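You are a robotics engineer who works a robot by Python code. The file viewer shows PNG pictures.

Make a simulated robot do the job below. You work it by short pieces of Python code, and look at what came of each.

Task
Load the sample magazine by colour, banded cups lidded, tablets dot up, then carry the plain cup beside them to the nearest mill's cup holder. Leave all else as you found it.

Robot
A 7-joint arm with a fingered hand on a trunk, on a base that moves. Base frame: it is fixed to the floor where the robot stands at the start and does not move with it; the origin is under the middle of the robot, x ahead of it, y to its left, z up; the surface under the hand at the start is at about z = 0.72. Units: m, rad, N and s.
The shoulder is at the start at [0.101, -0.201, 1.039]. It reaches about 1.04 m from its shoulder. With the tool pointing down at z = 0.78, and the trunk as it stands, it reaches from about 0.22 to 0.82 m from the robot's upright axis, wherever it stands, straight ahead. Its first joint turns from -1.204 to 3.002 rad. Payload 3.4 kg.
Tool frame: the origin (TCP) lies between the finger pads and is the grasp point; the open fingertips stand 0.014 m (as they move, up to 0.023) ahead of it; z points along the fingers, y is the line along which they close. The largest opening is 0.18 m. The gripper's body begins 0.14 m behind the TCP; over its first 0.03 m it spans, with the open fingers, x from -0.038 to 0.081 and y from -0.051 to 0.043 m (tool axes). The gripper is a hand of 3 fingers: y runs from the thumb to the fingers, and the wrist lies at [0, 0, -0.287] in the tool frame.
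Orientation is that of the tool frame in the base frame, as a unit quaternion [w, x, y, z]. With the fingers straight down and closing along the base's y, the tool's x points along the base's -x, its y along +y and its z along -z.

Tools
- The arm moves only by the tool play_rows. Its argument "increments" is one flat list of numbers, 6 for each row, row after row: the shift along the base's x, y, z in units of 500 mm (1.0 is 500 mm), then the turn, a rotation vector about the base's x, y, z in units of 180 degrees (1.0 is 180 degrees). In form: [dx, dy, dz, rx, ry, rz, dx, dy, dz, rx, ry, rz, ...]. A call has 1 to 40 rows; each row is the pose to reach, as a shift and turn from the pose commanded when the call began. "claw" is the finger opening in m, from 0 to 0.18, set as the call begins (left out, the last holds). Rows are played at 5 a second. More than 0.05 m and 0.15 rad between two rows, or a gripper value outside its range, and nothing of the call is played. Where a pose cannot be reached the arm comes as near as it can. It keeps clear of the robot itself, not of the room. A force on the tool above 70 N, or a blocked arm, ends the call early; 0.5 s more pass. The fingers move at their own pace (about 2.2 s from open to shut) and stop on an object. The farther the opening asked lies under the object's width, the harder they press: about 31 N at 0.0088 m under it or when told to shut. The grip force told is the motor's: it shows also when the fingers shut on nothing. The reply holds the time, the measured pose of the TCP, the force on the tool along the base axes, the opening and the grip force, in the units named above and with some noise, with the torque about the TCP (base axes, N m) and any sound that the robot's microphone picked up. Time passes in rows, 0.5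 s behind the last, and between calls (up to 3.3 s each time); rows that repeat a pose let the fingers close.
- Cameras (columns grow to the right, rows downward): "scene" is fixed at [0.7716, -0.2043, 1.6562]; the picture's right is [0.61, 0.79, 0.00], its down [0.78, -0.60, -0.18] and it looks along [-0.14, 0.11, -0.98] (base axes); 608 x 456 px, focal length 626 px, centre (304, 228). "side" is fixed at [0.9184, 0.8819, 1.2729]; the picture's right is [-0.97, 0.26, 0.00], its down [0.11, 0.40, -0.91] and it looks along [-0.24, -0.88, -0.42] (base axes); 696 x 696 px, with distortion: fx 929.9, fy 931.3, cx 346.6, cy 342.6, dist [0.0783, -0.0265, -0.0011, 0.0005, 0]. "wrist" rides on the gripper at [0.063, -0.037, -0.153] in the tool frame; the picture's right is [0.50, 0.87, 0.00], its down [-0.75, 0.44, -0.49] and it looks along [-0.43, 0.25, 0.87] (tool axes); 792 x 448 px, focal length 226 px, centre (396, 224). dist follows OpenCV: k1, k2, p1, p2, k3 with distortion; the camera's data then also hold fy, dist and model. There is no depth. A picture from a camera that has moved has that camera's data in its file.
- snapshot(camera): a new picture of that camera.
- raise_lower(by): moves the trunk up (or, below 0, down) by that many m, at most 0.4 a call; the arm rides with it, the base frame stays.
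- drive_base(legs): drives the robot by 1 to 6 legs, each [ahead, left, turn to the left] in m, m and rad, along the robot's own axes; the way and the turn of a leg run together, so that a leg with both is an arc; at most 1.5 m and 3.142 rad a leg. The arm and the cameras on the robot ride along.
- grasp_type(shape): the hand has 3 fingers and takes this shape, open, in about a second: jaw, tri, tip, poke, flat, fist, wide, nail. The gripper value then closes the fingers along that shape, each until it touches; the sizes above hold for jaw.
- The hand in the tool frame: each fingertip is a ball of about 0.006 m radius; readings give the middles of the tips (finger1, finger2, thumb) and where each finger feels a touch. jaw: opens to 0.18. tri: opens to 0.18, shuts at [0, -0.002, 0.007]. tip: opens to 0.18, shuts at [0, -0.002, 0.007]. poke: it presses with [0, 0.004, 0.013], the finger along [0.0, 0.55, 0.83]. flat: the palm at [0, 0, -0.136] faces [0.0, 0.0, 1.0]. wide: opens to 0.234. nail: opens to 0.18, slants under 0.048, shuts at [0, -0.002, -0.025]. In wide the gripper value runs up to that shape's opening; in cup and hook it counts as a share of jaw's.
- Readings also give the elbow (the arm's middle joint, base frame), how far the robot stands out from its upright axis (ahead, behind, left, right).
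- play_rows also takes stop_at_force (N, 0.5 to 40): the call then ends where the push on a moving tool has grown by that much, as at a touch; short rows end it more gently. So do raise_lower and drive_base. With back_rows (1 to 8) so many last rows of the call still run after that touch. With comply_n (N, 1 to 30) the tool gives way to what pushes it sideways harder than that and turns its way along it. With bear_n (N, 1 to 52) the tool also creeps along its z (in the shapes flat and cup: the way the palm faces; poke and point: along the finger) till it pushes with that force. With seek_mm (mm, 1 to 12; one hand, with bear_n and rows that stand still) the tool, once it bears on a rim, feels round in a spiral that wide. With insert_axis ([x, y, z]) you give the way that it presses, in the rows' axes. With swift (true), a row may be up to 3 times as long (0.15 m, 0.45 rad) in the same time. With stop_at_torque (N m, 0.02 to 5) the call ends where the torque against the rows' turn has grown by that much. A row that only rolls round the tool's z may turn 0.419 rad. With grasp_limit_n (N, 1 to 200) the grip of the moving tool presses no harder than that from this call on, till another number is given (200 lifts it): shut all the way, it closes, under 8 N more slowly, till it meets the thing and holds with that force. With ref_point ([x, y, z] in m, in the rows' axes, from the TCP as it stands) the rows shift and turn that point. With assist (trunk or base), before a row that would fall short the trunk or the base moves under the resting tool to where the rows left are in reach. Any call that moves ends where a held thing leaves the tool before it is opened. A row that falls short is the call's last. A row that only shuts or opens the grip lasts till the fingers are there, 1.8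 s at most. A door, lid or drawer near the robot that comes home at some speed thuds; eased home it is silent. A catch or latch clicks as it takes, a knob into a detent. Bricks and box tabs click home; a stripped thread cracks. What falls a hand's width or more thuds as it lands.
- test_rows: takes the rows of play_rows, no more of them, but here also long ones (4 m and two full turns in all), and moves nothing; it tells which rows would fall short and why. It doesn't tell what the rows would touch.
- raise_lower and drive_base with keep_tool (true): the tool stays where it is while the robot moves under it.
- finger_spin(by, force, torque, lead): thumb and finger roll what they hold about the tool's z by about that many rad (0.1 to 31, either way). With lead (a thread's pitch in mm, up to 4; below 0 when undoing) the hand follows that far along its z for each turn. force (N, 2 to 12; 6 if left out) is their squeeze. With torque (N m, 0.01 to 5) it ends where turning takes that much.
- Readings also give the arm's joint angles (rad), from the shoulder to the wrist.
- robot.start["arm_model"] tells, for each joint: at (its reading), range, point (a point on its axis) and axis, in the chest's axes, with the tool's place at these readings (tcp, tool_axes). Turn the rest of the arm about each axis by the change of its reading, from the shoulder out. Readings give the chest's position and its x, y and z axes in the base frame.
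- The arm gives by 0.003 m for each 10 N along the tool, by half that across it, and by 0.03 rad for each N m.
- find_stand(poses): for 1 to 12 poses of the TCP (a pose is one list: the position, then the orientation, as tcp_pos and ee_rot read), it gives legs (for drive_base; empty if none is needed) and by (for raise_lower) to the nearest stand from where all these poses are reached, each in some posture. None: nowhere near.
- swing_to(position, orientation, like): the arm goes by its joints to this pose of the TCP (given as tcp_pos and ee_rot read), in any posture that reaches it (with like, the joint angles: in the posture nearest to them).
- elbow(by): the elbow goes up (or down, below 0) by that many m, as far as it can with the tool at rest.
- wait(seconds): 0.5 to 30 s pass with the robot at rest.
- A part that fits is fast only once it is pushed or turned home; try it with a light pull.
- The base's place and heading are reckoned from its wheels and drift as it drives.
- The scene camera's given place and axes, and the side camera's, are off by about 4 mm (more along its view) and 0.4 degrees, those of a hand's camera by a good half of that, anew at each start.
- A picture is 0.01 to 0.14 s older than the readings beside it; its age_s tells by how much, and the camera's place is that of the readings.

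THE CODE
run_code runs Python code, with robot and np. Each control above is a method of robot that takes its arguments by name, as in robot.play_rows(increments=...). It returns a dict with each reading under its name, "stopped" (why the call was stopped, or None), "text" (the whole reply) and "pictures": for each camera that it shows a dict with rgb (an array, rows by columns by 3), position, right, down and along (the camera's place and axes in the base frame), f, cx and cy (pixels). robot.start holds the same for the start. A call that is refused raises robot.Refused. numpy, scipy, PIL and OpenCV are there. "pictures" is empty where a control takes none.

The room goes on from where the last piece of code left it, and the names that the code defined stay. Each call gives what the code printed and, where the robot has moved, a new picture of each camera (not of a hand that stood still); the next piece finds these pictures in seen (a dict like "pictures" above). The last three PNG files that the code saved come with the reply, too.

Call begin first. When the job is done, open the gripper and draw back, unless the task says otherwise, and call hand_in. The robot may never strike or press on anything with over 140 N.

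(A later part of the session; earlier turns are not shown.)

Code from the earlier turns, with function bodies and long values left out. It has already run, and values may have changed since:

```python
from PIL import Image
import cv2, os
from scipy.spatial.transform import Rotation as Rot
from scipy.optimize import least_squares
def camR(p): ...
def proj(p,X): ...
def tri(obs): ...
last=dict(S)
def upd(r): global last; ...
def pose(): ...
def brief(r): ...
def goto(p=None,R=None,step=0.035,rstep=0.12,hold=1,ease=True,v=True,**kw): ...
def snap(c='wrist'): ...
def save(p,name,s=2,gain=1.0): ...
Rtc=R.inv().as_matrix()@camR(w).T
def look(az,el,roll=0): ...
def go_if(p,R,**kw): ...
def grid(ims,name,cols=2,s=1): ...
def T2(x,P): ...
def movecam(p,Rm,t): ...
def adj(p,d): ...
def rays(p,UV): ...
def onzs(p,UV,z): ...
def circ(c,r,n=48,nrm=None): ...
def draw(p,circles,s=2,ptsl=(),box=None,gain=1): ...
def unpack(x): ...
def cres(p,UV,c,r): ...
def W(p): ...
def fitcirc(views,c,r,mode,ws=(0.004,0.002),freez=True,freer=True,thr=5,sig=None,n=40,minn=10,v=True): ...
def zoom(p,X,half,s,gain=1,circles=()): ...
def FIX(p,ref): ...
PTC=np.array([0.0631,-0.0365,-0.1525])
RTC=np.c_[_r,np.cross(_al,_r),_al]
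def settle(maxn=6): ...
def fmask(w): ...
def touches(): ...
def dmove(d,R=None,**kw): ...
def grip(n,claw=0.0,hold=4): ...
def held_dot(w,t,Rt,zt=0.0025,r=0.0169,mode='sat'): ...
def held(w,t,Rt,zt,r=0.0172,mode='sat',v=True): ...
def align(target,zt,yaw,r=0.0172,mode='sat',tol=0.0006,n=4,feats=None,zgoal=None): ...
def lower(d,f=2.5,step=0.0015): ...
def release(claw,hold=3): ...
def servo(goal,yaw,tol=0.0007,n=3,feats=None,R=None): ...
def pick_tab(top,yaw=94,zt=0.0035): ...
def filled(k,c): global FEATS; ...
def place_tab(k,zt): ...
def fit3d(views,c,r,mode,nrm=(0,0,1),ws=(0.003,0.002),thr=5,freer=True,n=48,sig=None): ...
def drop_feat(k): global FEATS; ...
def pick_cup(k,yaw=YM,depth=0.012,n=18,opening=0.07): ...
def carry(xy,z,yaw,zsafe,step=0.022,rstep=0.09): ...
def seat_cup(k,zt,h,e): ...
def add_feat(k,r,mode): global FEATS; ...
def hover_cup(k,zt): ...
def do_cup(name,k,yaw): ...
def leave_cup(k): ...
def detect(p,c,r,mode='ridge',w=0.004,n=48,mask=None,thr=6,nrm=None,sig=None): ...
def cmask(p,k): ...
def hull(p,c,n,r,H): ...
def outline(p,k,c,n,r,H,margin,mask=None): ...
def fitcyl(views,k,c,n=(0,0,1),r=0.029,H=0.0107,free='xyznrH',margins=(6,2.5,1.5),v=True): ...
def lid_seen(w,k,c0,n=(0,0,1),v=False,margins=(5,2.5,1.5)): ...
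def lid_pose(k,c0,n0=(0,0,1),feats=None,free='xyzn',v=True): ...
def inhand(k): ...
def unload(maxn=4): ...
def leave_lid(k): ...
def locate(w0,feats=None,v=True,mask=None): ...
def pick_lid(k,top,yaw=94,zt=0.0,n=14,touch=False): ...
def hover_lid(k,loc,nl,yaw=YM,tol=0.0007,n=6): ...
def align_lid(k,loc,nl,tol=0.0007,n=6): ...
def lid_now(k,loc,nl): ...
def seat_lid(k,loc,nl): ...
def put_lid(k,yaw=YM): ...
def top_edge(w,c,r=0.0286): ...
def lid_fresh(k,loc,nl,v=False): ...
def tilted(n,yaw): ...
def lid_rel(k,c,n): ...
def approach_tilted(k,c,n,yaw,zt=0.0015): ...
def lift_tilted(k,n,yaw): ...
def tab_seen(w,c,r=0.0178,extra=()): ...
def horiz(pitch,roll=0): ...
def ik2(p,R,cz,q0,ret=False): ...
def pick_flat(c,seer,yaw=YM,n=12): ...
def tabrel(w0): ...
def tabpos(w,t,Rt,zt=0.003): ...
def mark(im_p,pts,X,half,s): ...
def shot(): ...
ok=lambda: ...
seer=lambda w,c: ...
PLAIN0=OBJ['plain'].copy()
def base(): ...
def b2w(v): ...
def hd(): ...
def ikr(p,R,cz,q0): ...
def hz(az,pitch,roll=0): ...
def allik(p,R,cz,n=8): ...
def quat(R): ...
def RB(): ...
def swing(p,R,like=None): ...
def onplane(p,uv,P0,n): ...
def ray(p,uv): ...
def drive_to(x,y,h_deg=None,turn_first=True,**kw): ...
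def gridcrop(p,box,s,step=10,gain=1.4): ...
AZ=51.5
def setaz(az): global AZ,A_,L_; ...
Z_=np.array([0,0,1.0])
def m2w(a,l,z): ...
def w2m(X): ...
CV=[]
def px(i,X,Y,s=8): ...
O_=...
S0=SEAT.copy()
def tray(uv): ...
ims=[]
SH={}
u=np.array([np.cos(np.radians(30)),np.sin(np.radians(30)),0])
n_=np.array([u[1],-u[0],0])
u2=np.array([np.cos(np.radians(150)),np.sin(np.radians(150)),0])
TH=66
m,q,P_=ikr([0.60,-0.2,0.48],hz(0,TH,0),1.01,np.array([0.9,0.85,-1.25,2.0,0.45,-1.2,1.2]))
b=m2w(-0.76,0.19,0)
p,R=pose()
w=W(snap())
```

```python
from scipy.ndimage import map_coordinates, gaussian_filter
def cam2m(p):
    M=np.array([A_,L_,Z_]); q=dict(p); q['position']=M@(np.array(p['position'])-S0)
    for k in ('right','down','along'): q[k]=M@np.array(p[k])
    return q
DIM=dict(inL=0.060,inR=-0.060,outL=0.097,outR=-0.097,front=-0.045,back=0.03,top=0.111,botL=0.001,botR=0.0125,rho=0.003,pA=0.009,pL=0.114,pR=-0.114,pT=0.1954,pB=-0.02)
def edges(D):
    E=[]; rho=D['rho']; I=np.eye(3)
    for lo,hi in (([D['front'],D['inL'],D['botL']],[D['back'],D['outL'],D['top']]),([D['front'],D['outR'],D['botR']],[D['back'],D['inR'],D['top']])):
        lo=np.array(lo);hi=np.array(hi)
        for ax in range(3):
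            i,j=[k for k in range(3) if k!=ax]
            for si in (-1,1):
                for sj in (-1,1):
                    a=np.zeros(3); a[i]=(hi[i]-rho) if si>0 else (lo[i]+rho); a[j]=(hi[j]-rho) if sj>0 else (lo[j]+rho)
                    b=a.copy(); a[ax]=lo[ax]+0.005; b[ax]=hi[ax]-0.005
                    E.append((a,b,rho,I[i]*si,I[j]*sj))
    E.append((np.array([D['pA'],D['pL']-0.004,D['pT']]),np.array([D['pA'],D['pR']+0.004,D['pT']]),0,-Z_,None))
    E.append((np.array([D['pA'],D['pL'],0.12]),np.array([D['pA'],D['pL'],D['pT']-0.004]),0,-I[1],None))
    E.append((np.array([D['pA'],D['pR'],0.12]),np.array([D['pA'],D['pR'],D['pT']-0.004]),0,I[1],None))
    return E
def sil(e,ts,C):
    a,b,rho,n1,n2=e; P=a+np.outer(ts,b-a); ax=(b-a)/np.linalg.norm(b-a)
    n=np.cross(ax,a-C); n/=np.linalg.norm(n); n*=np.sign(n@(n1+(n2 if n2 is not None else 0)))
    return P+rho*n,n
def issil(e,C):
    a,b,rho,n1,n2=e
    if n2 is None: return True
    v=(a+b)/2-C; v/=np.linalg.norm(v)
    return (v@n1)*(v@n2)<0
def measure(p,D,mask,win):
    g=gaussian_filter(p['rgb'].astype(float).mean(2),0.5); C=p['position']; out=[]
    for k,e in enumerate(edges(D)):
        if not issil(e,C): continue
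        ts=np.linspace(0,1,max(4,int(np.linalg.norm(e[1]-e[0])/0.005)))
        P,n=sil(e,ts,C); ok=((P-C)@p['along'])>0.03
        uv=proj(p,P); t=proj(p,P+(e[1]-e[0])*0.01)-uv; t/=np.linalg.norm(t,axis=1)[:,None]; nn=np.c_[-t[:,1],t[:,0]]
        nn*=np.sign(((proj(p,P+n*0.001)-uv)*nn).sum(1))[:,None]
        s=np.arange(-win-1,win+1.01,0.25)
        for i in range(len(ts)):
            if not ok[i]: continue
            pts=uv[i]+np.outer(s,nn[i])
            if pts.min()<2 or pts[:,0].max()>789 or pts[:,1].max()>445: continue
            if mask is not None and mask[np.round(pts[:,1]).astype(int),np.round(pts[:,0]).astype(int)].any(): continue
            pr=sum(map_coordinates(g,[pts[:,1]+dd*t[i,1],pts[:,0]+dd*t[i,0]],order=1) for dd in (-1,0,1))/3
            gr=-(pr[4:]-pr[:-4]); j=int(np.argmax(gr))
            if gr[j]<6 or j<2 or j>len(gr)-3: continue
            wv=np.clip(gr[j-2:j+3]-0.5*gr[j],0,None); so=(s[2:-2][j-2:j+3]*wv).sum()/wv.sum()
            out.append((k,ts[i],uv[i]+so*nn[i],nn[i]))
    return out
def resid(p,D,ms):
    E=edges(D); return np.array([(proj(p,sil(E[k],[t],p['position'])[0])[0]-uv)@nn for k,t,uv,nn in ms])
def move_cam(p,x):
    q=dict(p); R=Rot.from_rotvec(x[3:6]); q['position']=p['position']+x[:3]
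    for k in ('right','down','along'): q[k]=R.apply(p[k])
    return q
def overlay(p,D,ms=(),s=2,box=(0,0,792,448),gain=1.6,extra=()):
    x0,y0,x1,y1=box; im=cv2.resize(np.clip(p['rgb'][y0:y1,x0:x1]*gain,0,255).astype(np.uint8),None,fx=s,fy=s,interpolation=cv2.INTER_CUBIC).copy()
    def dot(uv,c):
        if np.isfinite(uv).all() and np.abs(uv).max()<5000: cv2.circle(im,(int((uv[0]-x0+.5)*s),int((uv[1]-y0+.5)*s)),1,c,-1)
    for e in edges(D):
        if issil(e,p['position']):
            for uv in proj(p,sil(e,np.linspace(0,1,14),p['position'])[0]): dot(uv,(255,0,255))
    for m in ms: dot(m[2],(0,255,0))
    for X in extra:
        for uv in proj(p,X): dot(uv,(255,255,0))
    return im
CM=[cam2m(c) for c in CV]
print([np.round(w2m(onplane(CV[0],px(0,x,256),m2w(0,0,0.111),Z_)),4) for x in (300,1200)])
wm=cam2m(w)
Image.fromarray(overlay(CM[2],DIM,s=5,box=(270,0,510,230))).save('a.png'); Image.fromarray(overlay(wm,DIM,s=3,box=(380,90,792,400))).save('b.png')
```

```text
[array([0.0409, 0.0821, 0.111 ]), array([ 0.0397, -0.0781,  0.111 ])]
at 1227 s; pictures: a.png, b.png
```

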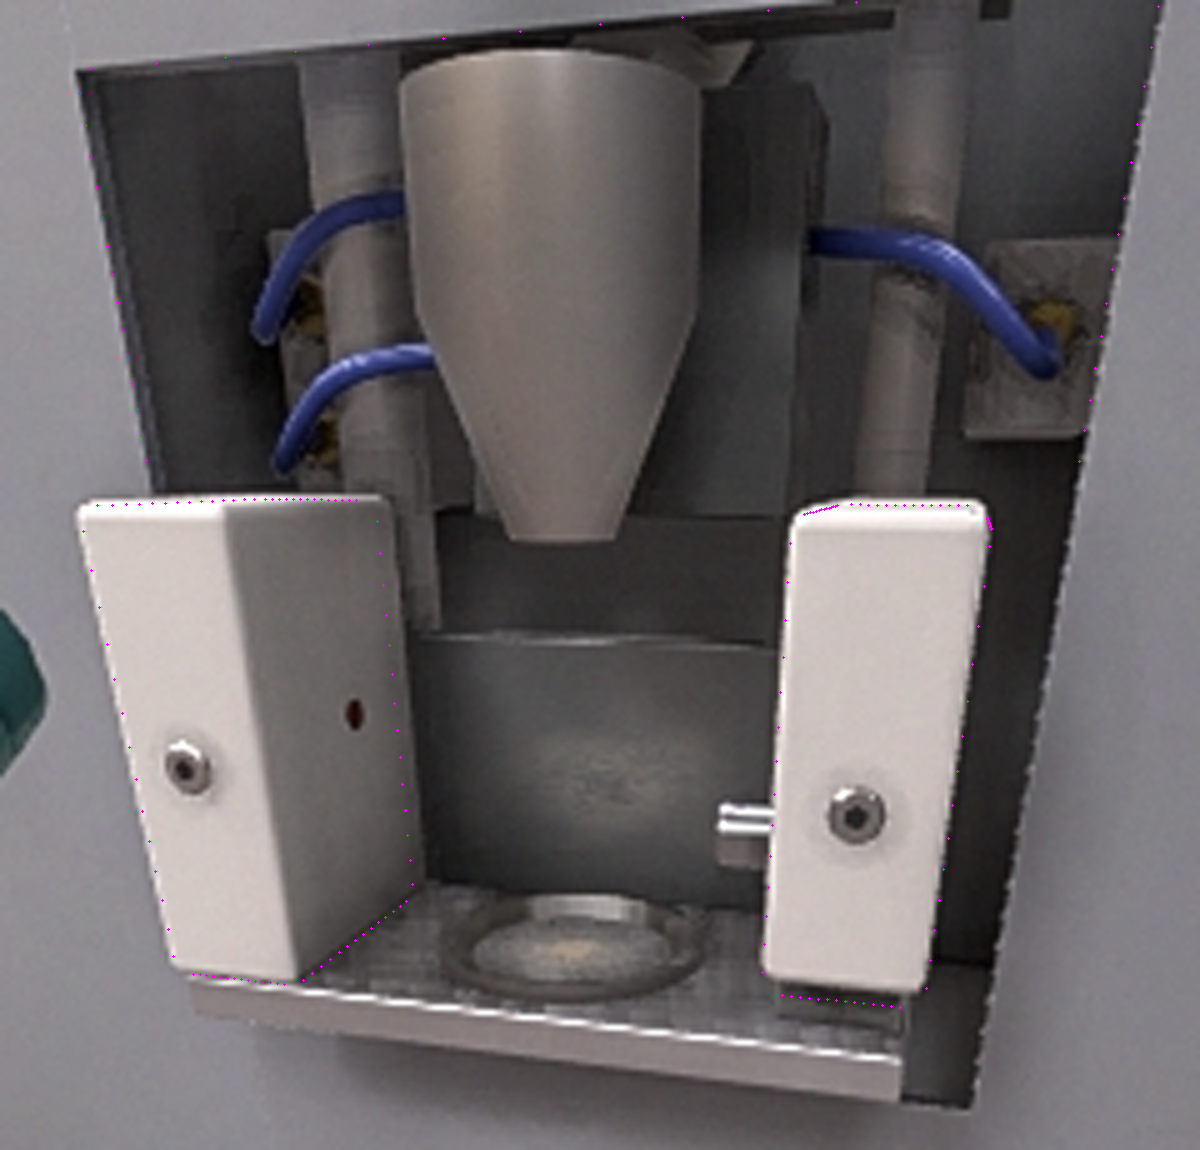

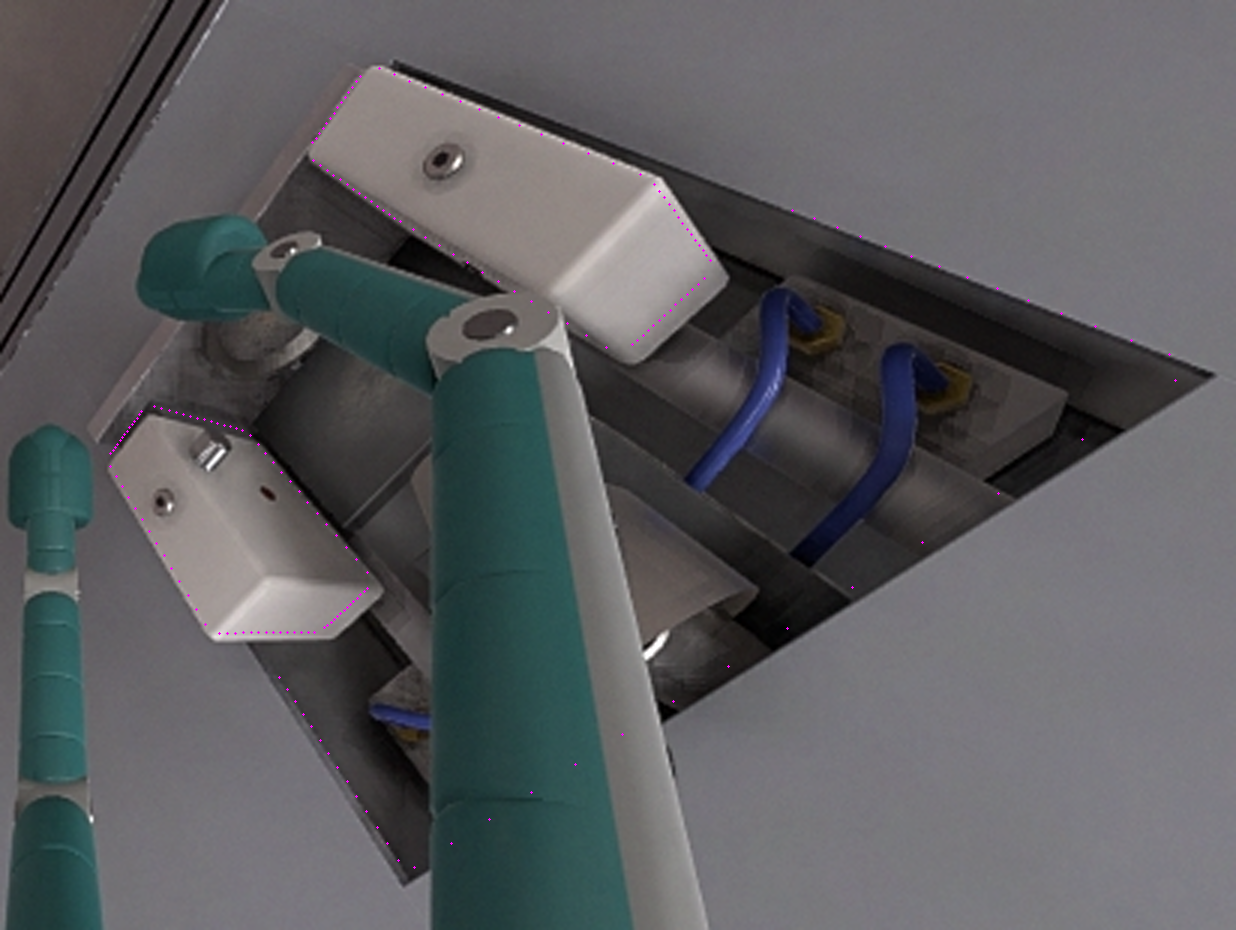

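```python
HM=np.zeros((448,792),np.uint8)
for poly in ([(158,448),(213,207),(216,188),(250,185),(262,187),(322,179),(326,163),(352,162),(369,175),(369,192),(335,205),(268,228),(280,448)],
             [(521,448),(522,224),(466,198),(440,199),(424,190),(426,168),(440,160),(464,159),(470,167),(486,165),(490,171),(535,187),(560,186),(570,197),(628,448)],
             [(378,448),(384,350),(385,268),(380,262),(381,238),(396,229),(412,238),(413,262),(409,268),(412,350),(420,448)]):
    cv2.fillPoly(HM,[np.array(poly,np.int32)],1)
HM=cv2.dilate(HM,np.ones((5,5),np.uint8))
DIM.update(back=0.039,botR=0.0165)
SIGP=np.array([0.02,0.02,0.004,0.006,0.006,0.03])
def fitpose(p,D,mask,wins=(7,3,1.5),sig=SIGP,x0=None):
    x=np.zeros(6) if x0 is None else np.array(x0,float)
    for win in wins:
        ms=measure(move_cam(p,x),D,mask,win)
        f=lambda x: np.r_[resid(move_cam(p,x),D,ms)/0.3,x/sig]
        s=least_squares(f,x,loss='soft_l1',x_scale=sig); x=s.x
    rs=resid(move_cam(p,x),D,ms); cov=np.linalg.inv(s.jac.T@s.jac)
    return move_cam(p,x),x,ms,rs,np.sqrt(np.diag(cov))
q,x,ms,rs,sd=fitpose(wm,DIM,HM); print(np.round(x*1e3,1),len(ms),np.median(np.abs(rs)),np.round(sd*1e3,2))
views=[(CM[0],fmask(CV[0])),(CM[1],fmask(CV[1])),(CM[2],fmask(CV[2])),(q,HM)]
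keys=['inL','outL','front','back','top','botL','botR','rho','pA','pL','pT']
def mkD(y):
    D=dict(DIM); D.update(dict(zip(keys,y))); D['inR']=-D['inL']; D['outR']=-D['outL']; D['pR']=-D['pL']; return D
y=np.array([DIM[k] for k in keys]); y0=y.copy(); xs=np.zeros((4,6))
sg=[np.array([.001,.001,.001,.004,.004,.004])]*3+[np.array([.01,.01,.003,.006,.006,.02])]
for win in (2.5,1.5):
    MS=[measure(move_cam(v[0],xs[i]),mkD(y),v[1],win) for i,v in enumerate(views)]
    def f(z):
        D=mkD(z[:len(keys)]); X=z[len(keys):].reshape(4,6)
        return np.r_[np.concatenate([resid(move_cam(v[0],X[i]),D,MS[i])/0.3 for i,v in enumerate(views)]),(X/np.array(sg)).ravel(),(z[:len(keys)]-y0)/0.003]
    s=least_squares(f,np.r_[y,xs.ravel()],loss='soft_l1',x_scale=0.002,max_nfev=15); y=s.x[:len(keys)]; xs=s.x[len(keys):].reshape(4,6)
print({k:round(v,4) for k,v in zip(keys,y)}); print(np.round(xs*1e3,1)); DIM=mkD(y)
CM2=[move_cam(CM[i],xs[i]) for i in range(3)]
for k in ('stain','spout','Lscrew','Rscrew','shelfFL','shelfFR','pinend'): print(k,np.round(tri([(CM2[i],px(i,x_,y_)) for i,x_,y_ in O_[k]])[0],4))
Image.fromarray(overlay(move_cam(q,xs[3]),DIM,MS[3],s=3,box=(380,90,792,400))).save('b.png')
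```

```text
[ 0.5 -6.9 -4.   3.1 -4.2 25.2] 182 0.24895378582934505 [0.35 0.49 0.73 0.62 2.77 1.63]
{'inL': np.float64(0.0595), 'outL': np.float64(0.0976), 'front': np.float64(-0.0461), 'back': np.float64(0.0395), 'top': np.float64(0.1126), 'botL': np.float64(0.0006), 'botR': np.float64(0.0174), 'rho': np.float64(0.0051), 'pA': np.float64(0.0078), 'pL': np.float64(0.1138), 'pT': np.float64(0.1957)}
[[  0.1  -6.    0.3   1.7   0.9  18.7]
 [ -1.2  -5.3  -0.1   0.1   1.6  17.1]
 [  1.5  -1.5  -0.5  -1.6  -3.6   6.5]
 [  0.3   3.2  -0.4  -3.1  -2.8 -10.1]]
stain [-0.0008 -0.0002  0.0021]
spout [-0.0003 -0.0006  0.1041]
Lscrew [-0.0482  0.0786  0.0565]
Rscrew [-0.0481 -0.0786  0.0572]
shelfFL [-0.0435  0.0937  0.0003]
shelfFR [-0.0415 -0.0945  0.0001]
pinend [-0.0323 -0.0478  0.0469]
at 1227 s; pictures: b.png
```

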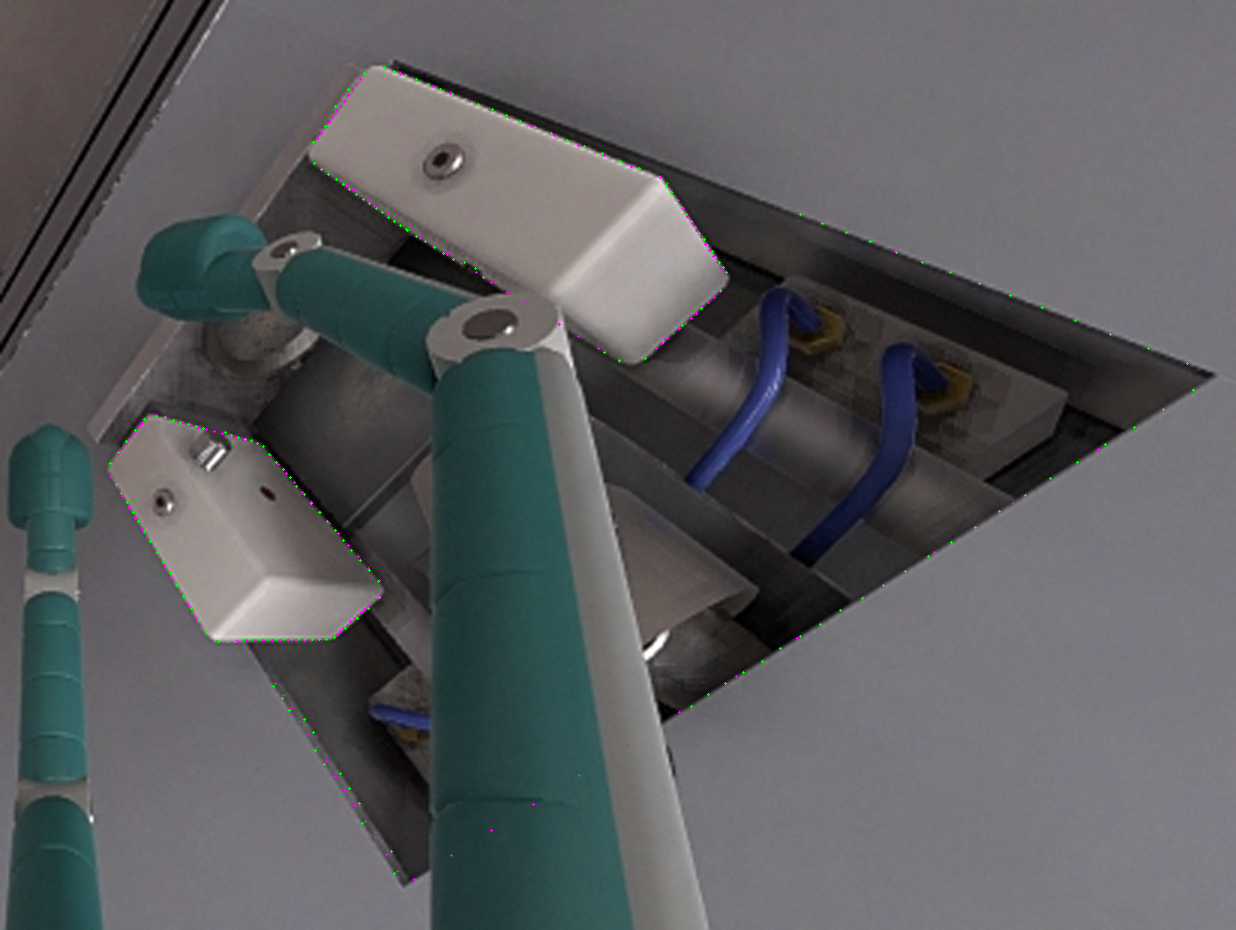

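```python
def mloc(mask=None,wins=(5,2.5,1.5),v=True,sig=SIGP,x0=None,update=True):
    global S0
    w0=snap(); w=W(w0); wm=cam2m(w); M=np.array([A_,L_,Z_])
    q,x,ms,rs,sd=fitpose(wm,DIM,HM if mask is None else mask,wins,sig,x0)
    Rt0=camR(w0).T@RTC.T; t0=np.array(w0['position'])-Rt0@PTC
    Rx=Rot.from_rotvec(x[3:]); t=q['position']+Rx.apply(M@(t0-S0)-wm['position']); Rt=Rx*Rot.from_matrix(M@Rt0)
    if v: print('  mloc n',len(ms),'res',round(float(np.median(np.abs(rs))),2),'x',np.round(x*1e3,1),'tool',np.round(t*1e3,1),'rot err deg',np.round((Rt*hz(0,TH,0).inv()).as_rotvec(degrees=True),2))
    if update:
        setaz(AZ-np.degrees(x[5])); M=np.array([A_,L_,Z_]); S0=t0-M.T@t
    return q,t,Rt,ms
def mgo(a,l,z,step=0.012,f=None,**kw):
    if f: kw['stop_at_force']=f
    r=goto(m2w(a,l,z),hz(AZ,TH,0),step=step,**kw); settle(); return r
q,t,Rt,ms=mloc(wins=(7,3,1.5))
ims=[]
for a_,f in ((-0.10,None),(-0.05,2.5),(-0.0034,2.5)):
    r=mgo(a_,0,0.079,step=0.012 if f is None else 0.004,f=f); q,t,Rt,ms=mloc(); print(last['joint angles'],w2m(last['elbow']))
    ims.append(overlay(q,DIM,ms,s=1))
    if r['stopped'] or abs(t[1])>0.003 and a_>-0.06: break
grid(ims[:2],'a.png'); Image.fromarray(overlay(q,DIM,ms,s=2,gain=2)).save('b.png')
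```

```text
mloc n 190 res 0.24 x [ 0.7 -3.7 -4.4 -0.  -7.4 15. ] tool [-162.8  -14.3   84. ] rot err deg [ 0.08 -0.38  0.68]
t=1229.4 stopped=None tcp_pos=[1.4788, -0.8326, 0.476] force=[0.1, -1.2, 0.2] finger_gap=0.0497 gripper_force=0.0 zdir=[ 0.261  0.312 -0.913] yaw=320.7
  mloc n 147 res 0.27 x [ 2.3  0.2  2.9  0.1 -0.1  1.5] tool [-97.5   0.1  81.4] rot err deg [-0.3  -0.07  0.17]
[0.929, 0.777, -1.157, 1.95, 0.45, -1.312, 1.129] [-0.4645 -0.2671  0.3705]
t=1233.6 stopped=None tcp_pos=[1.5101, -0.7958, 0.4727] force=[-0.5, -0.2, -1.6] finger_gap=0.0497 gripper_force=0.1 zdir=[ 0.255  0.314 -0.915] yaw=320.3
  mloc n 145 res 0.19 x [-0.1  0.3 -3.   0.5 -6.8 -5.3] tool [-49.6  -0.3  78.1] rot err deg [ 0.41 -0.31 -0.61]
[1.004, 0.714, -1.154, 1.801, 0.517, -1.267, 1.066] [-0.439  -0.2446  0.3668]
t=1237.2 stopped=None tcp_pos=[1.5409, -0.7582, 0.4749] force=[-0.3, -0.2, -0.2] finger_gap=0.0497 gripper_force=0.1 zdir=[ 0.254  0.312 -0.915] yaw=320.8
  mloc n 136 res 0.33 x [ 0.1  0.1  1.6 -3.7  0.2 -1.2] tool [-1.6  0.5 80.2] rot err deg [-0.16  0.21 -0.13]
[1.075, 0.637, -1.145, 1.646, 0.569, -1.241, 0.974] [-0.411  -0.2231  0.3739]
at 1238 s; pictures: scene, wrist, side, a.png, b.png
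```

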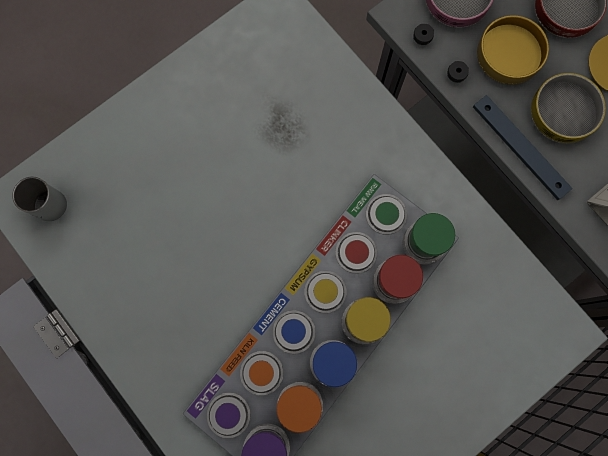

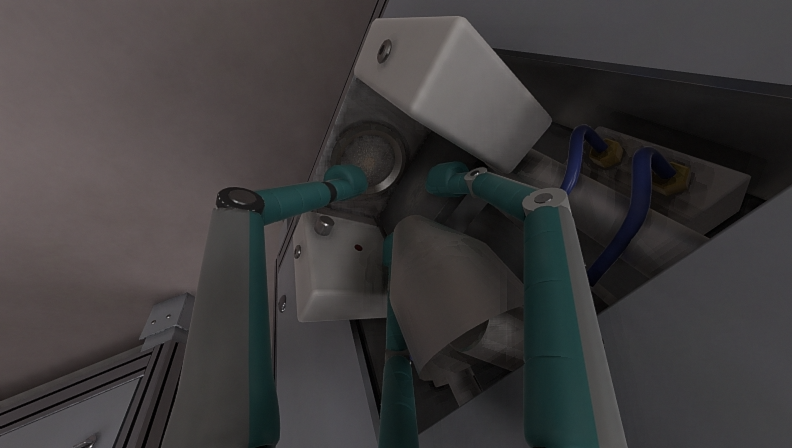

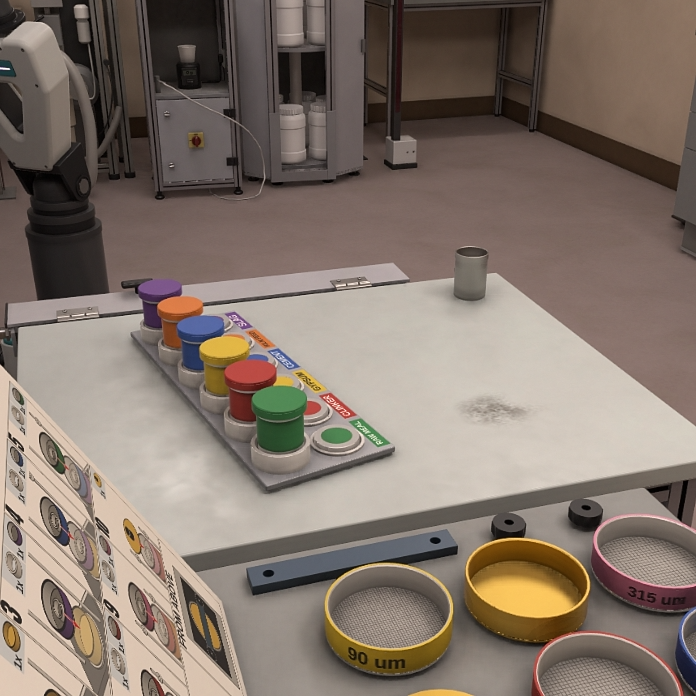

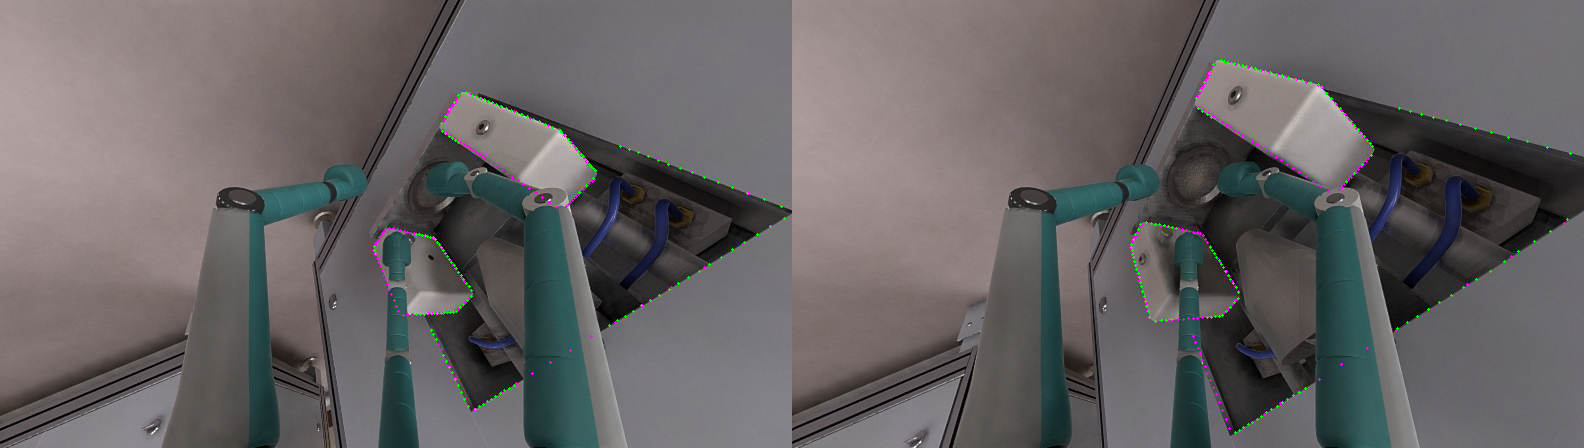

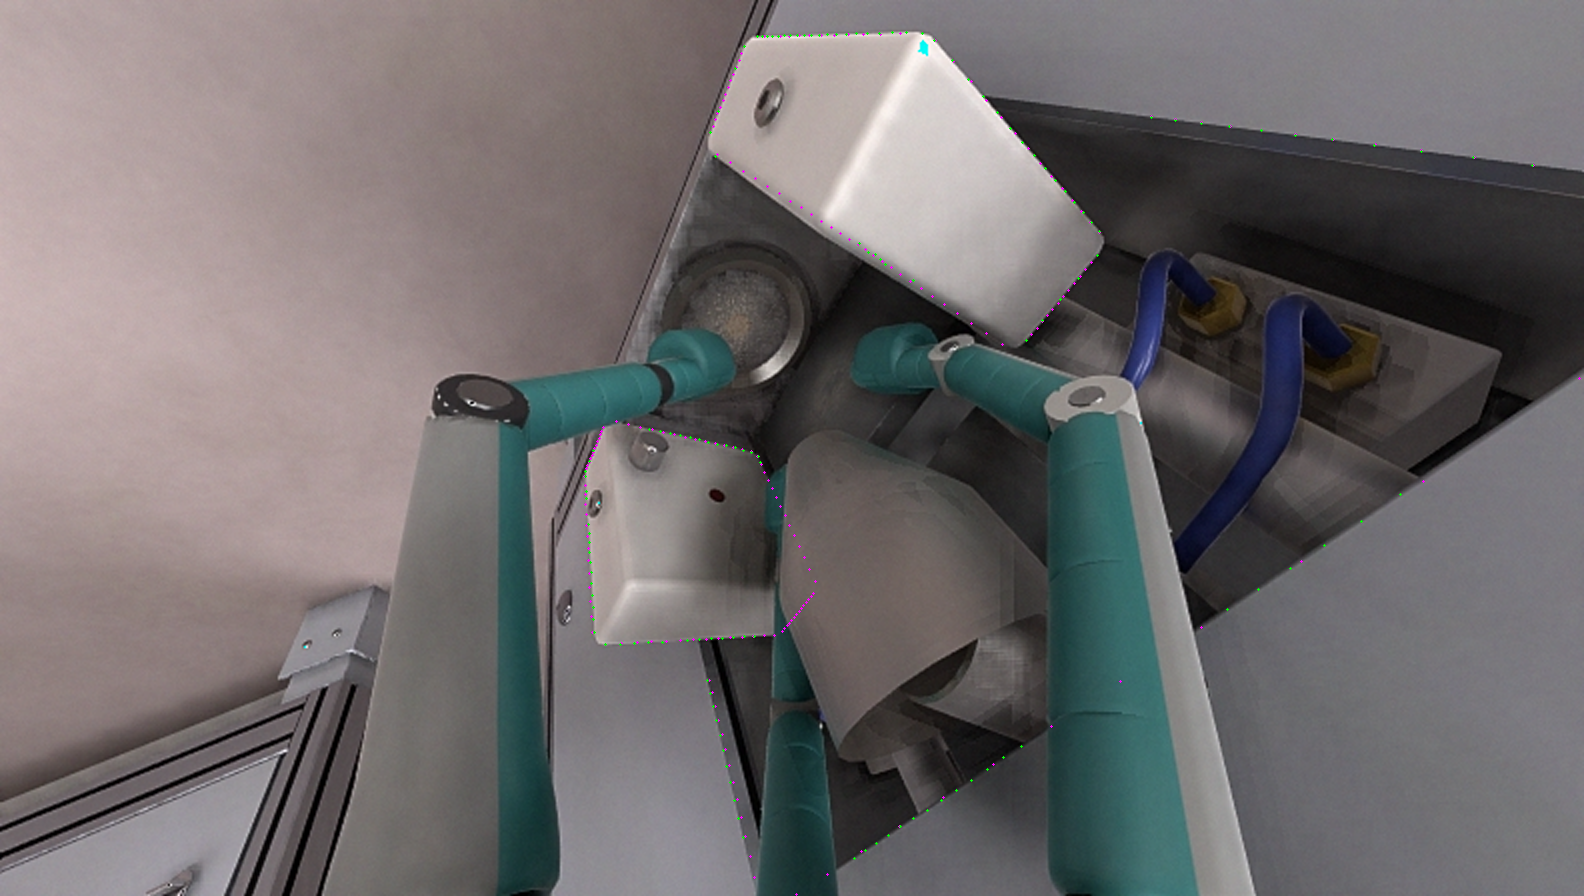

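```python
qh=q
r=mgo(-0.0034,0,0.0613,step=0.0015,f=2.0,ease=False); brief(last); q,t,Rt,ms=mloc(); q1=q
r=release(0.055,4); q,t,Rt,ms=mloc(); print(last['fingertips'],last.get('touch'))
ring=[circ(np.array([0,0,0.0]),0.028,50,None),circ(np.array([0,0,0.006]),0.034,50,None)]
grid([overlay(qh,DIM,(),s=7,box=(320,105,420,205),gain=2.6,extra=ring),overlay(q1,DIM,(),s=7,box=(320,105,420,205),gain=2.6,extra=ring),overlay(q1,DIM,(),s=5,box=(420,110,560,250),gain=2),overlay(q,DIM,(),s=5,box=(420,110,560,250),gain=2)],'a.png')
```

```text
t=1241.2 stopped=stopped in row 14: the force on the tool changed by as much as was asked; the commanded pose now lies on the row's line, as far along as the tool got tcp_pos=[1.5371, -0.7606, 0.4557] force=[0.8, -1.2, 0.4] finger_gap=0.0485 gripper_force=0.0 zdir=[ 0.265  0.313 -0.912] yaw=320.8 | touch: [[0.0585, 0.0289, -0.041], None, None] | stopped in row 14: the force on the tool changed by as much as was asked; the commanded pose now lies on the row's line, as far along as the tool got
t=1242.2 stopped=None tcp_pos=[1.5371, -0.7603, 0.4557] force=[0.8, -2.0, 0.6] mean force=[1.43, -1.63, 0.19] finger_gap=0.0489 gripper_force=0.2 zdir=[ 0.263  0.314 -0.912] yaw=320.8 | touch: [[0.0574, 0.0282, -0.04], None, None]
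  mloc n 130 res 0.38 x [-0.1  1.3 -1.5 -5.5 -5.9 -7.1] tool [-4.2  1.1 61.7] rot err deg [-0.57 -0.41 -0.54]
t=1243.3 stopped=None tcp_pos=[1.538, -0.7599, 0.4561] force=[3.0, -3.3, -0.4] mean force=[2.34, -2.94, 0.13] finger_gap=0.0547 gripper_force=0.0 zdir=[ 0.264  0.315 -0.912] yaw=320.7 | touch: [[0.0587, 0.0305, -0.0399], [-0.0591, 0.0303, -0.04], None]
  mloc n 114 res 0.19 x [-0.2 -0.1 -0.6 -4.9 -1.5  1.4] tool [-4.4 -0.2 61.5] rot err deg [-0.51 -0.3  -0.43]
[[0.0292, 0.0166, 0.0071], [-0.0294, 0.018, 0.0072], [0.0005, -0.0342, 0.0079]] [[0.0587, 0.0305, -0.0399], [-0.0591, 0.0303, -0.04], None]
at 1243 s; pictures: scene, wrist, side, a.png
```

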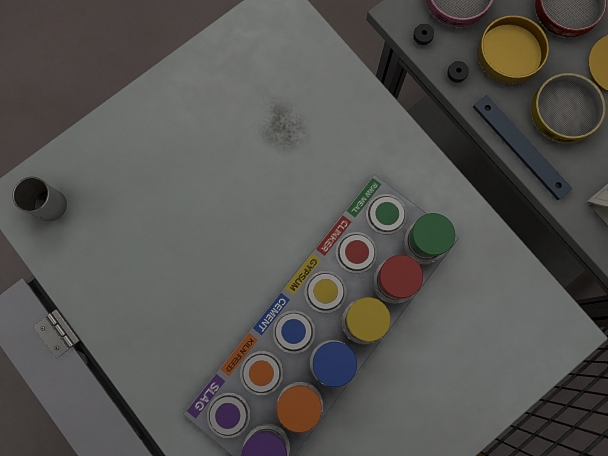

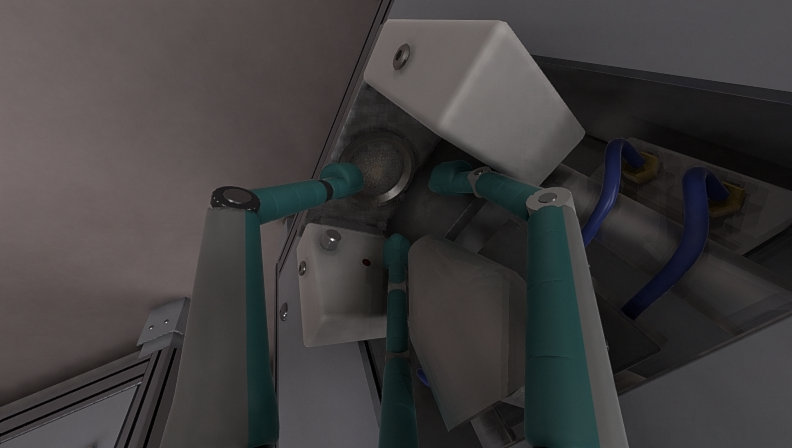

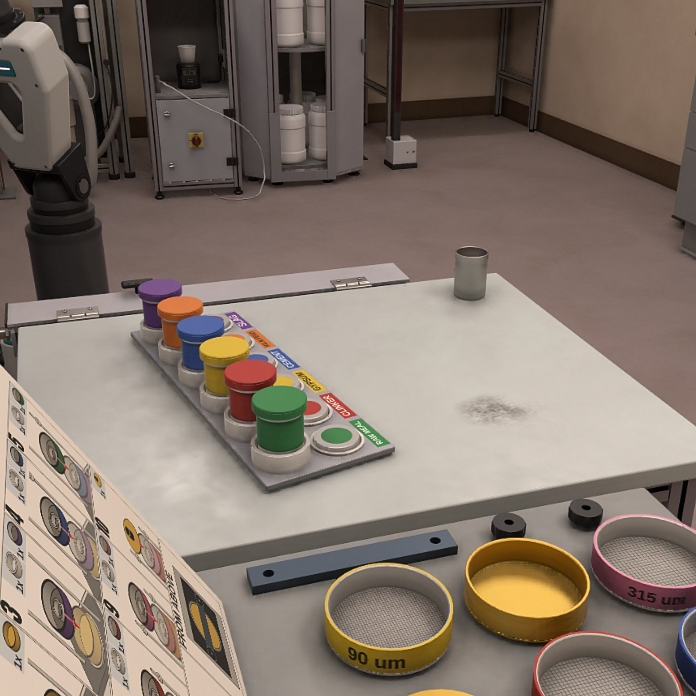

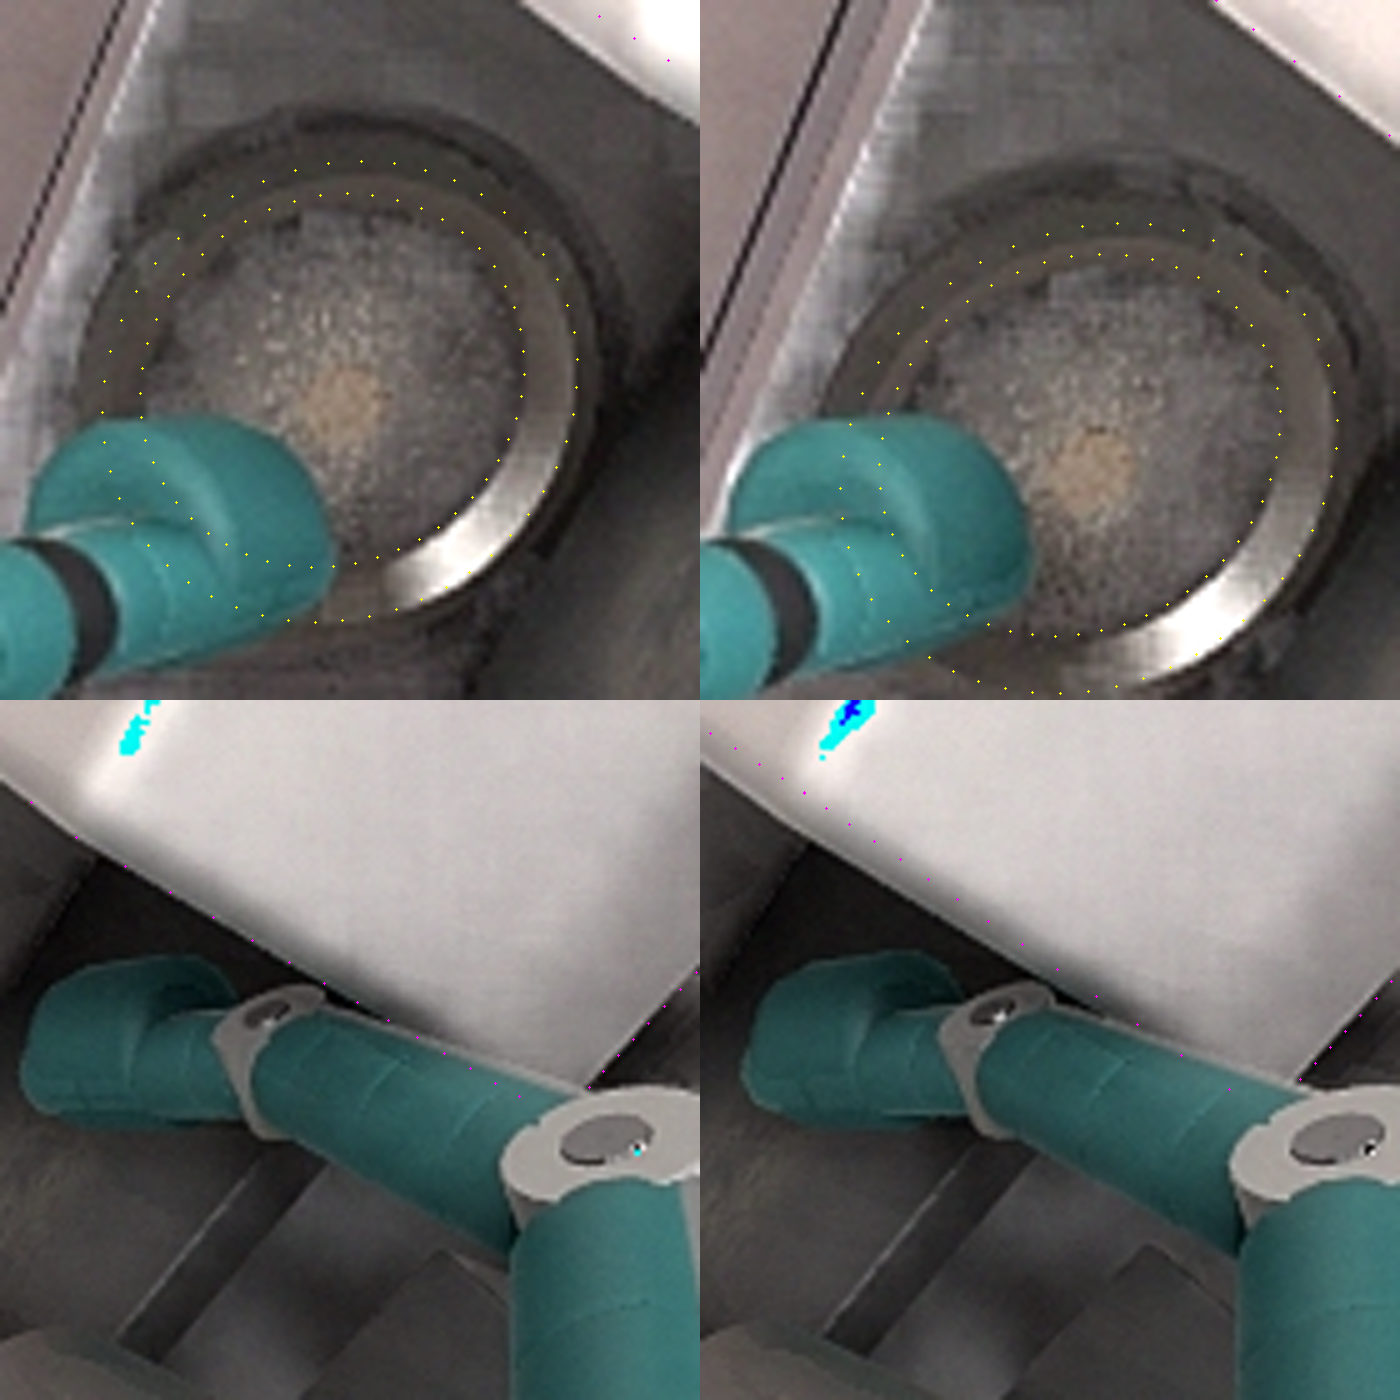

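```python
r=release(0.048,3)
r=mgo(-0.0034,-0.0005,0.080,step=0.003,f=4)
r=mgo(-0.06,0,0.082,step=0.005,f=4)
r=mgo(-0.17,0,0.086,step=0.015)
q,t,Rt,ms=mloc()
STAND=base().copy(); S0_old=S0.copy(); AZ_old=AZ; print(STAND,S0,AZ, last['joint angles'],last['chest position'])
```

```text
t=1244.6 stopped=None tcp_pos=[1.5368, -0.7591, 0.4555] force=[0.8, -0.6, -1.1] mean force=[1.11, -1.25, 0.15] finger_gap=0.0483 gripper_force=0.1 zdir=[ 0.265  0.313 -0.912] yaw=320.8 | touch: [[0.0571, 0.0297, -0.0409], None, None]
t=1246.8 stopped=None tcp_pos=[1.5384, -0.7603, 0.4772] force=[-0.5, -0.2, -0.1] finger_gap=0.0486 gripper_force=0.1 zdir=[ 0.255  0.319 -0.913] yaw=321.2
t=1251.3 stopped=None tcp_pos=[1.503, -0.8008, 0.4759] force=[-0.3, -0.6, 0.5] finger_gap=0.0486 gripper_force=0.0 zdir=[ 0.255  0.319 -0.913] yaw=321.2
t=1254.3 stopped=None tcp_pos=[1.4324, -0.8902, 0.4817] force=[-0.3, 0.5, 0.0] finger_gap=0.0486 gripper_force=0.1 zdir=[ 0.255  0.319 -0.913] yaw=321.2
  mloc n 169 res 0.25 x [-3.  -4.1  0.  -1.4 -1.1 13.4] tool [-173.2   -1.7   86.5] rot err deg [ 0.09 -0.25  0.71]
[ 0.9217 -1.234   0.9   ] [ 1.5406 -0.7541  0.3949] 50.483926279002695 [0.808, 0.878, -1.166, 2.157, 0.353, -1.351, 1.223] [0.9864, -1.1547, 1.0067]
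at 1255 s; pictures: scene, wrist, side
```

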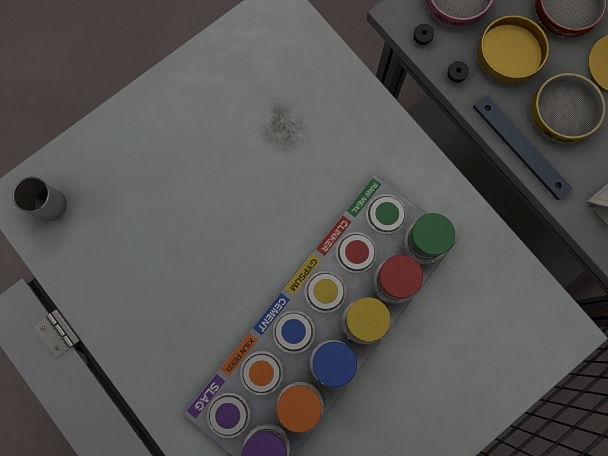

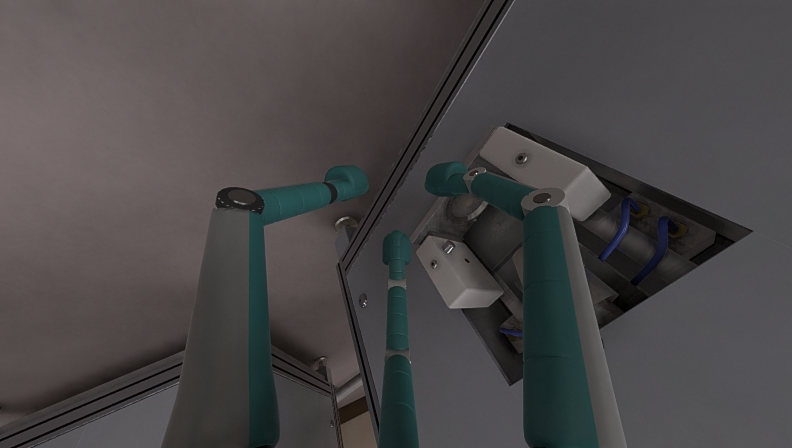

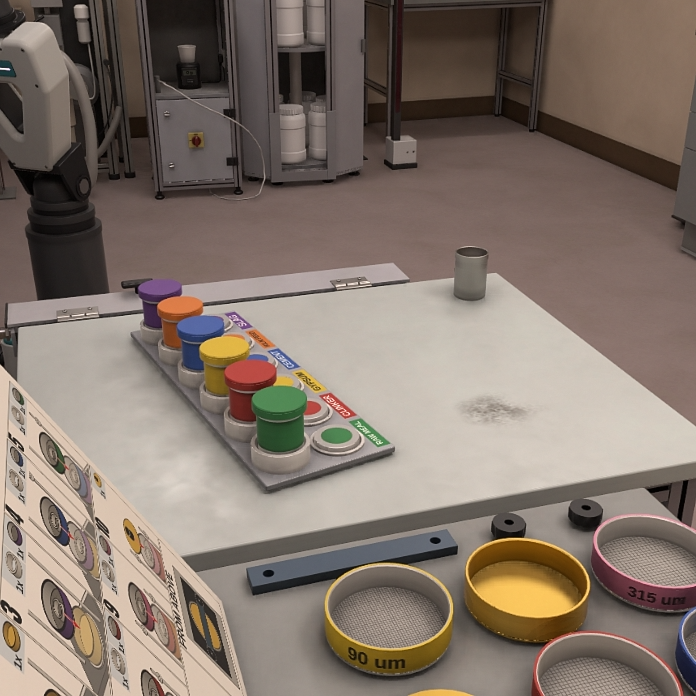

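```python
r=upd(robot.drive_base(legs=[[-0.25,0,0]])); brief(r)
r=upd(robot.raise_lower(by=0.32)); brief(r); print(r['chest position'],r['joint angles'],r['stands out'])
p,R=pose(); r=go_if(b2w([0.64,-0.2,0.90]),RB()*hz(0,TH,0),step=0.025); print(last['joint angles'])
h=base()[2]; a=np.array([np.cos(h),np.sin(h),0]); l=np.array([-a[1],a[0],0])
bP=PLAIN0-a*0.68+l*0.2; b1=bP-a*0.22; print(bP,b1)
r=drive_to(b1[0],b1[1]); settle()
w=W(snap()); save(w,'a.png')
```

```text
t=1256.9 stopped=None tcp_pos=[1.2832, -1.0817, 0.4819] force=[0.2, 0.0, 0.1] finger_gap=0.0486 gripper_force=0.1 zdir=[ 0.255  0.322 -0.912] yaw=321.1
t=1261.3 stopped=None tcp_pos=[1.2839, -1.0816, 0.8007] force=[1.0, -0.3, -0.3] finger_gap=0.0486 gripper_force=0.2 zdir=[ 0.257  0.322 -0.911] yaw=321.1
[0.7759, -1.4243, 1.3289] [0.421, 0.599, -0.846, 1.855, 0.377, -1.391, 0.874] [0.618, 0.279, 0.263, 0.486]
t=1263.6 stopped=None tcp_pos=[1.3221, -1.0536, 0.9009] force=[0.1, 0.2, -0.7] finger_gap=0.0486 gripper_force=0.2 zdir=[ 0.249  0.317 -0.915] yaw=321.2
[0.599, 0.588, -0.77, 1.876, 0.538, -1.574, 0.806]
[-0.2121 -0.8065  0.796 ] [-0.3501 -0.9779  0.796 ]
t=1269.7 stopped=None tcp_pos=[0.2316, -0.6195, 0.9001] force=[0.7, 0.4, 0.0] finger_gap=0.0486 gripper_force=0.1 zdir=[ 0.252  0.313 -0.915] yaw=321.0
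[-0.3238, -0.9911, 0.897] [0.665, 0.28, 0.267, 0.483]
at 1271 s; pictures: scene, wrist, side, a.png
```

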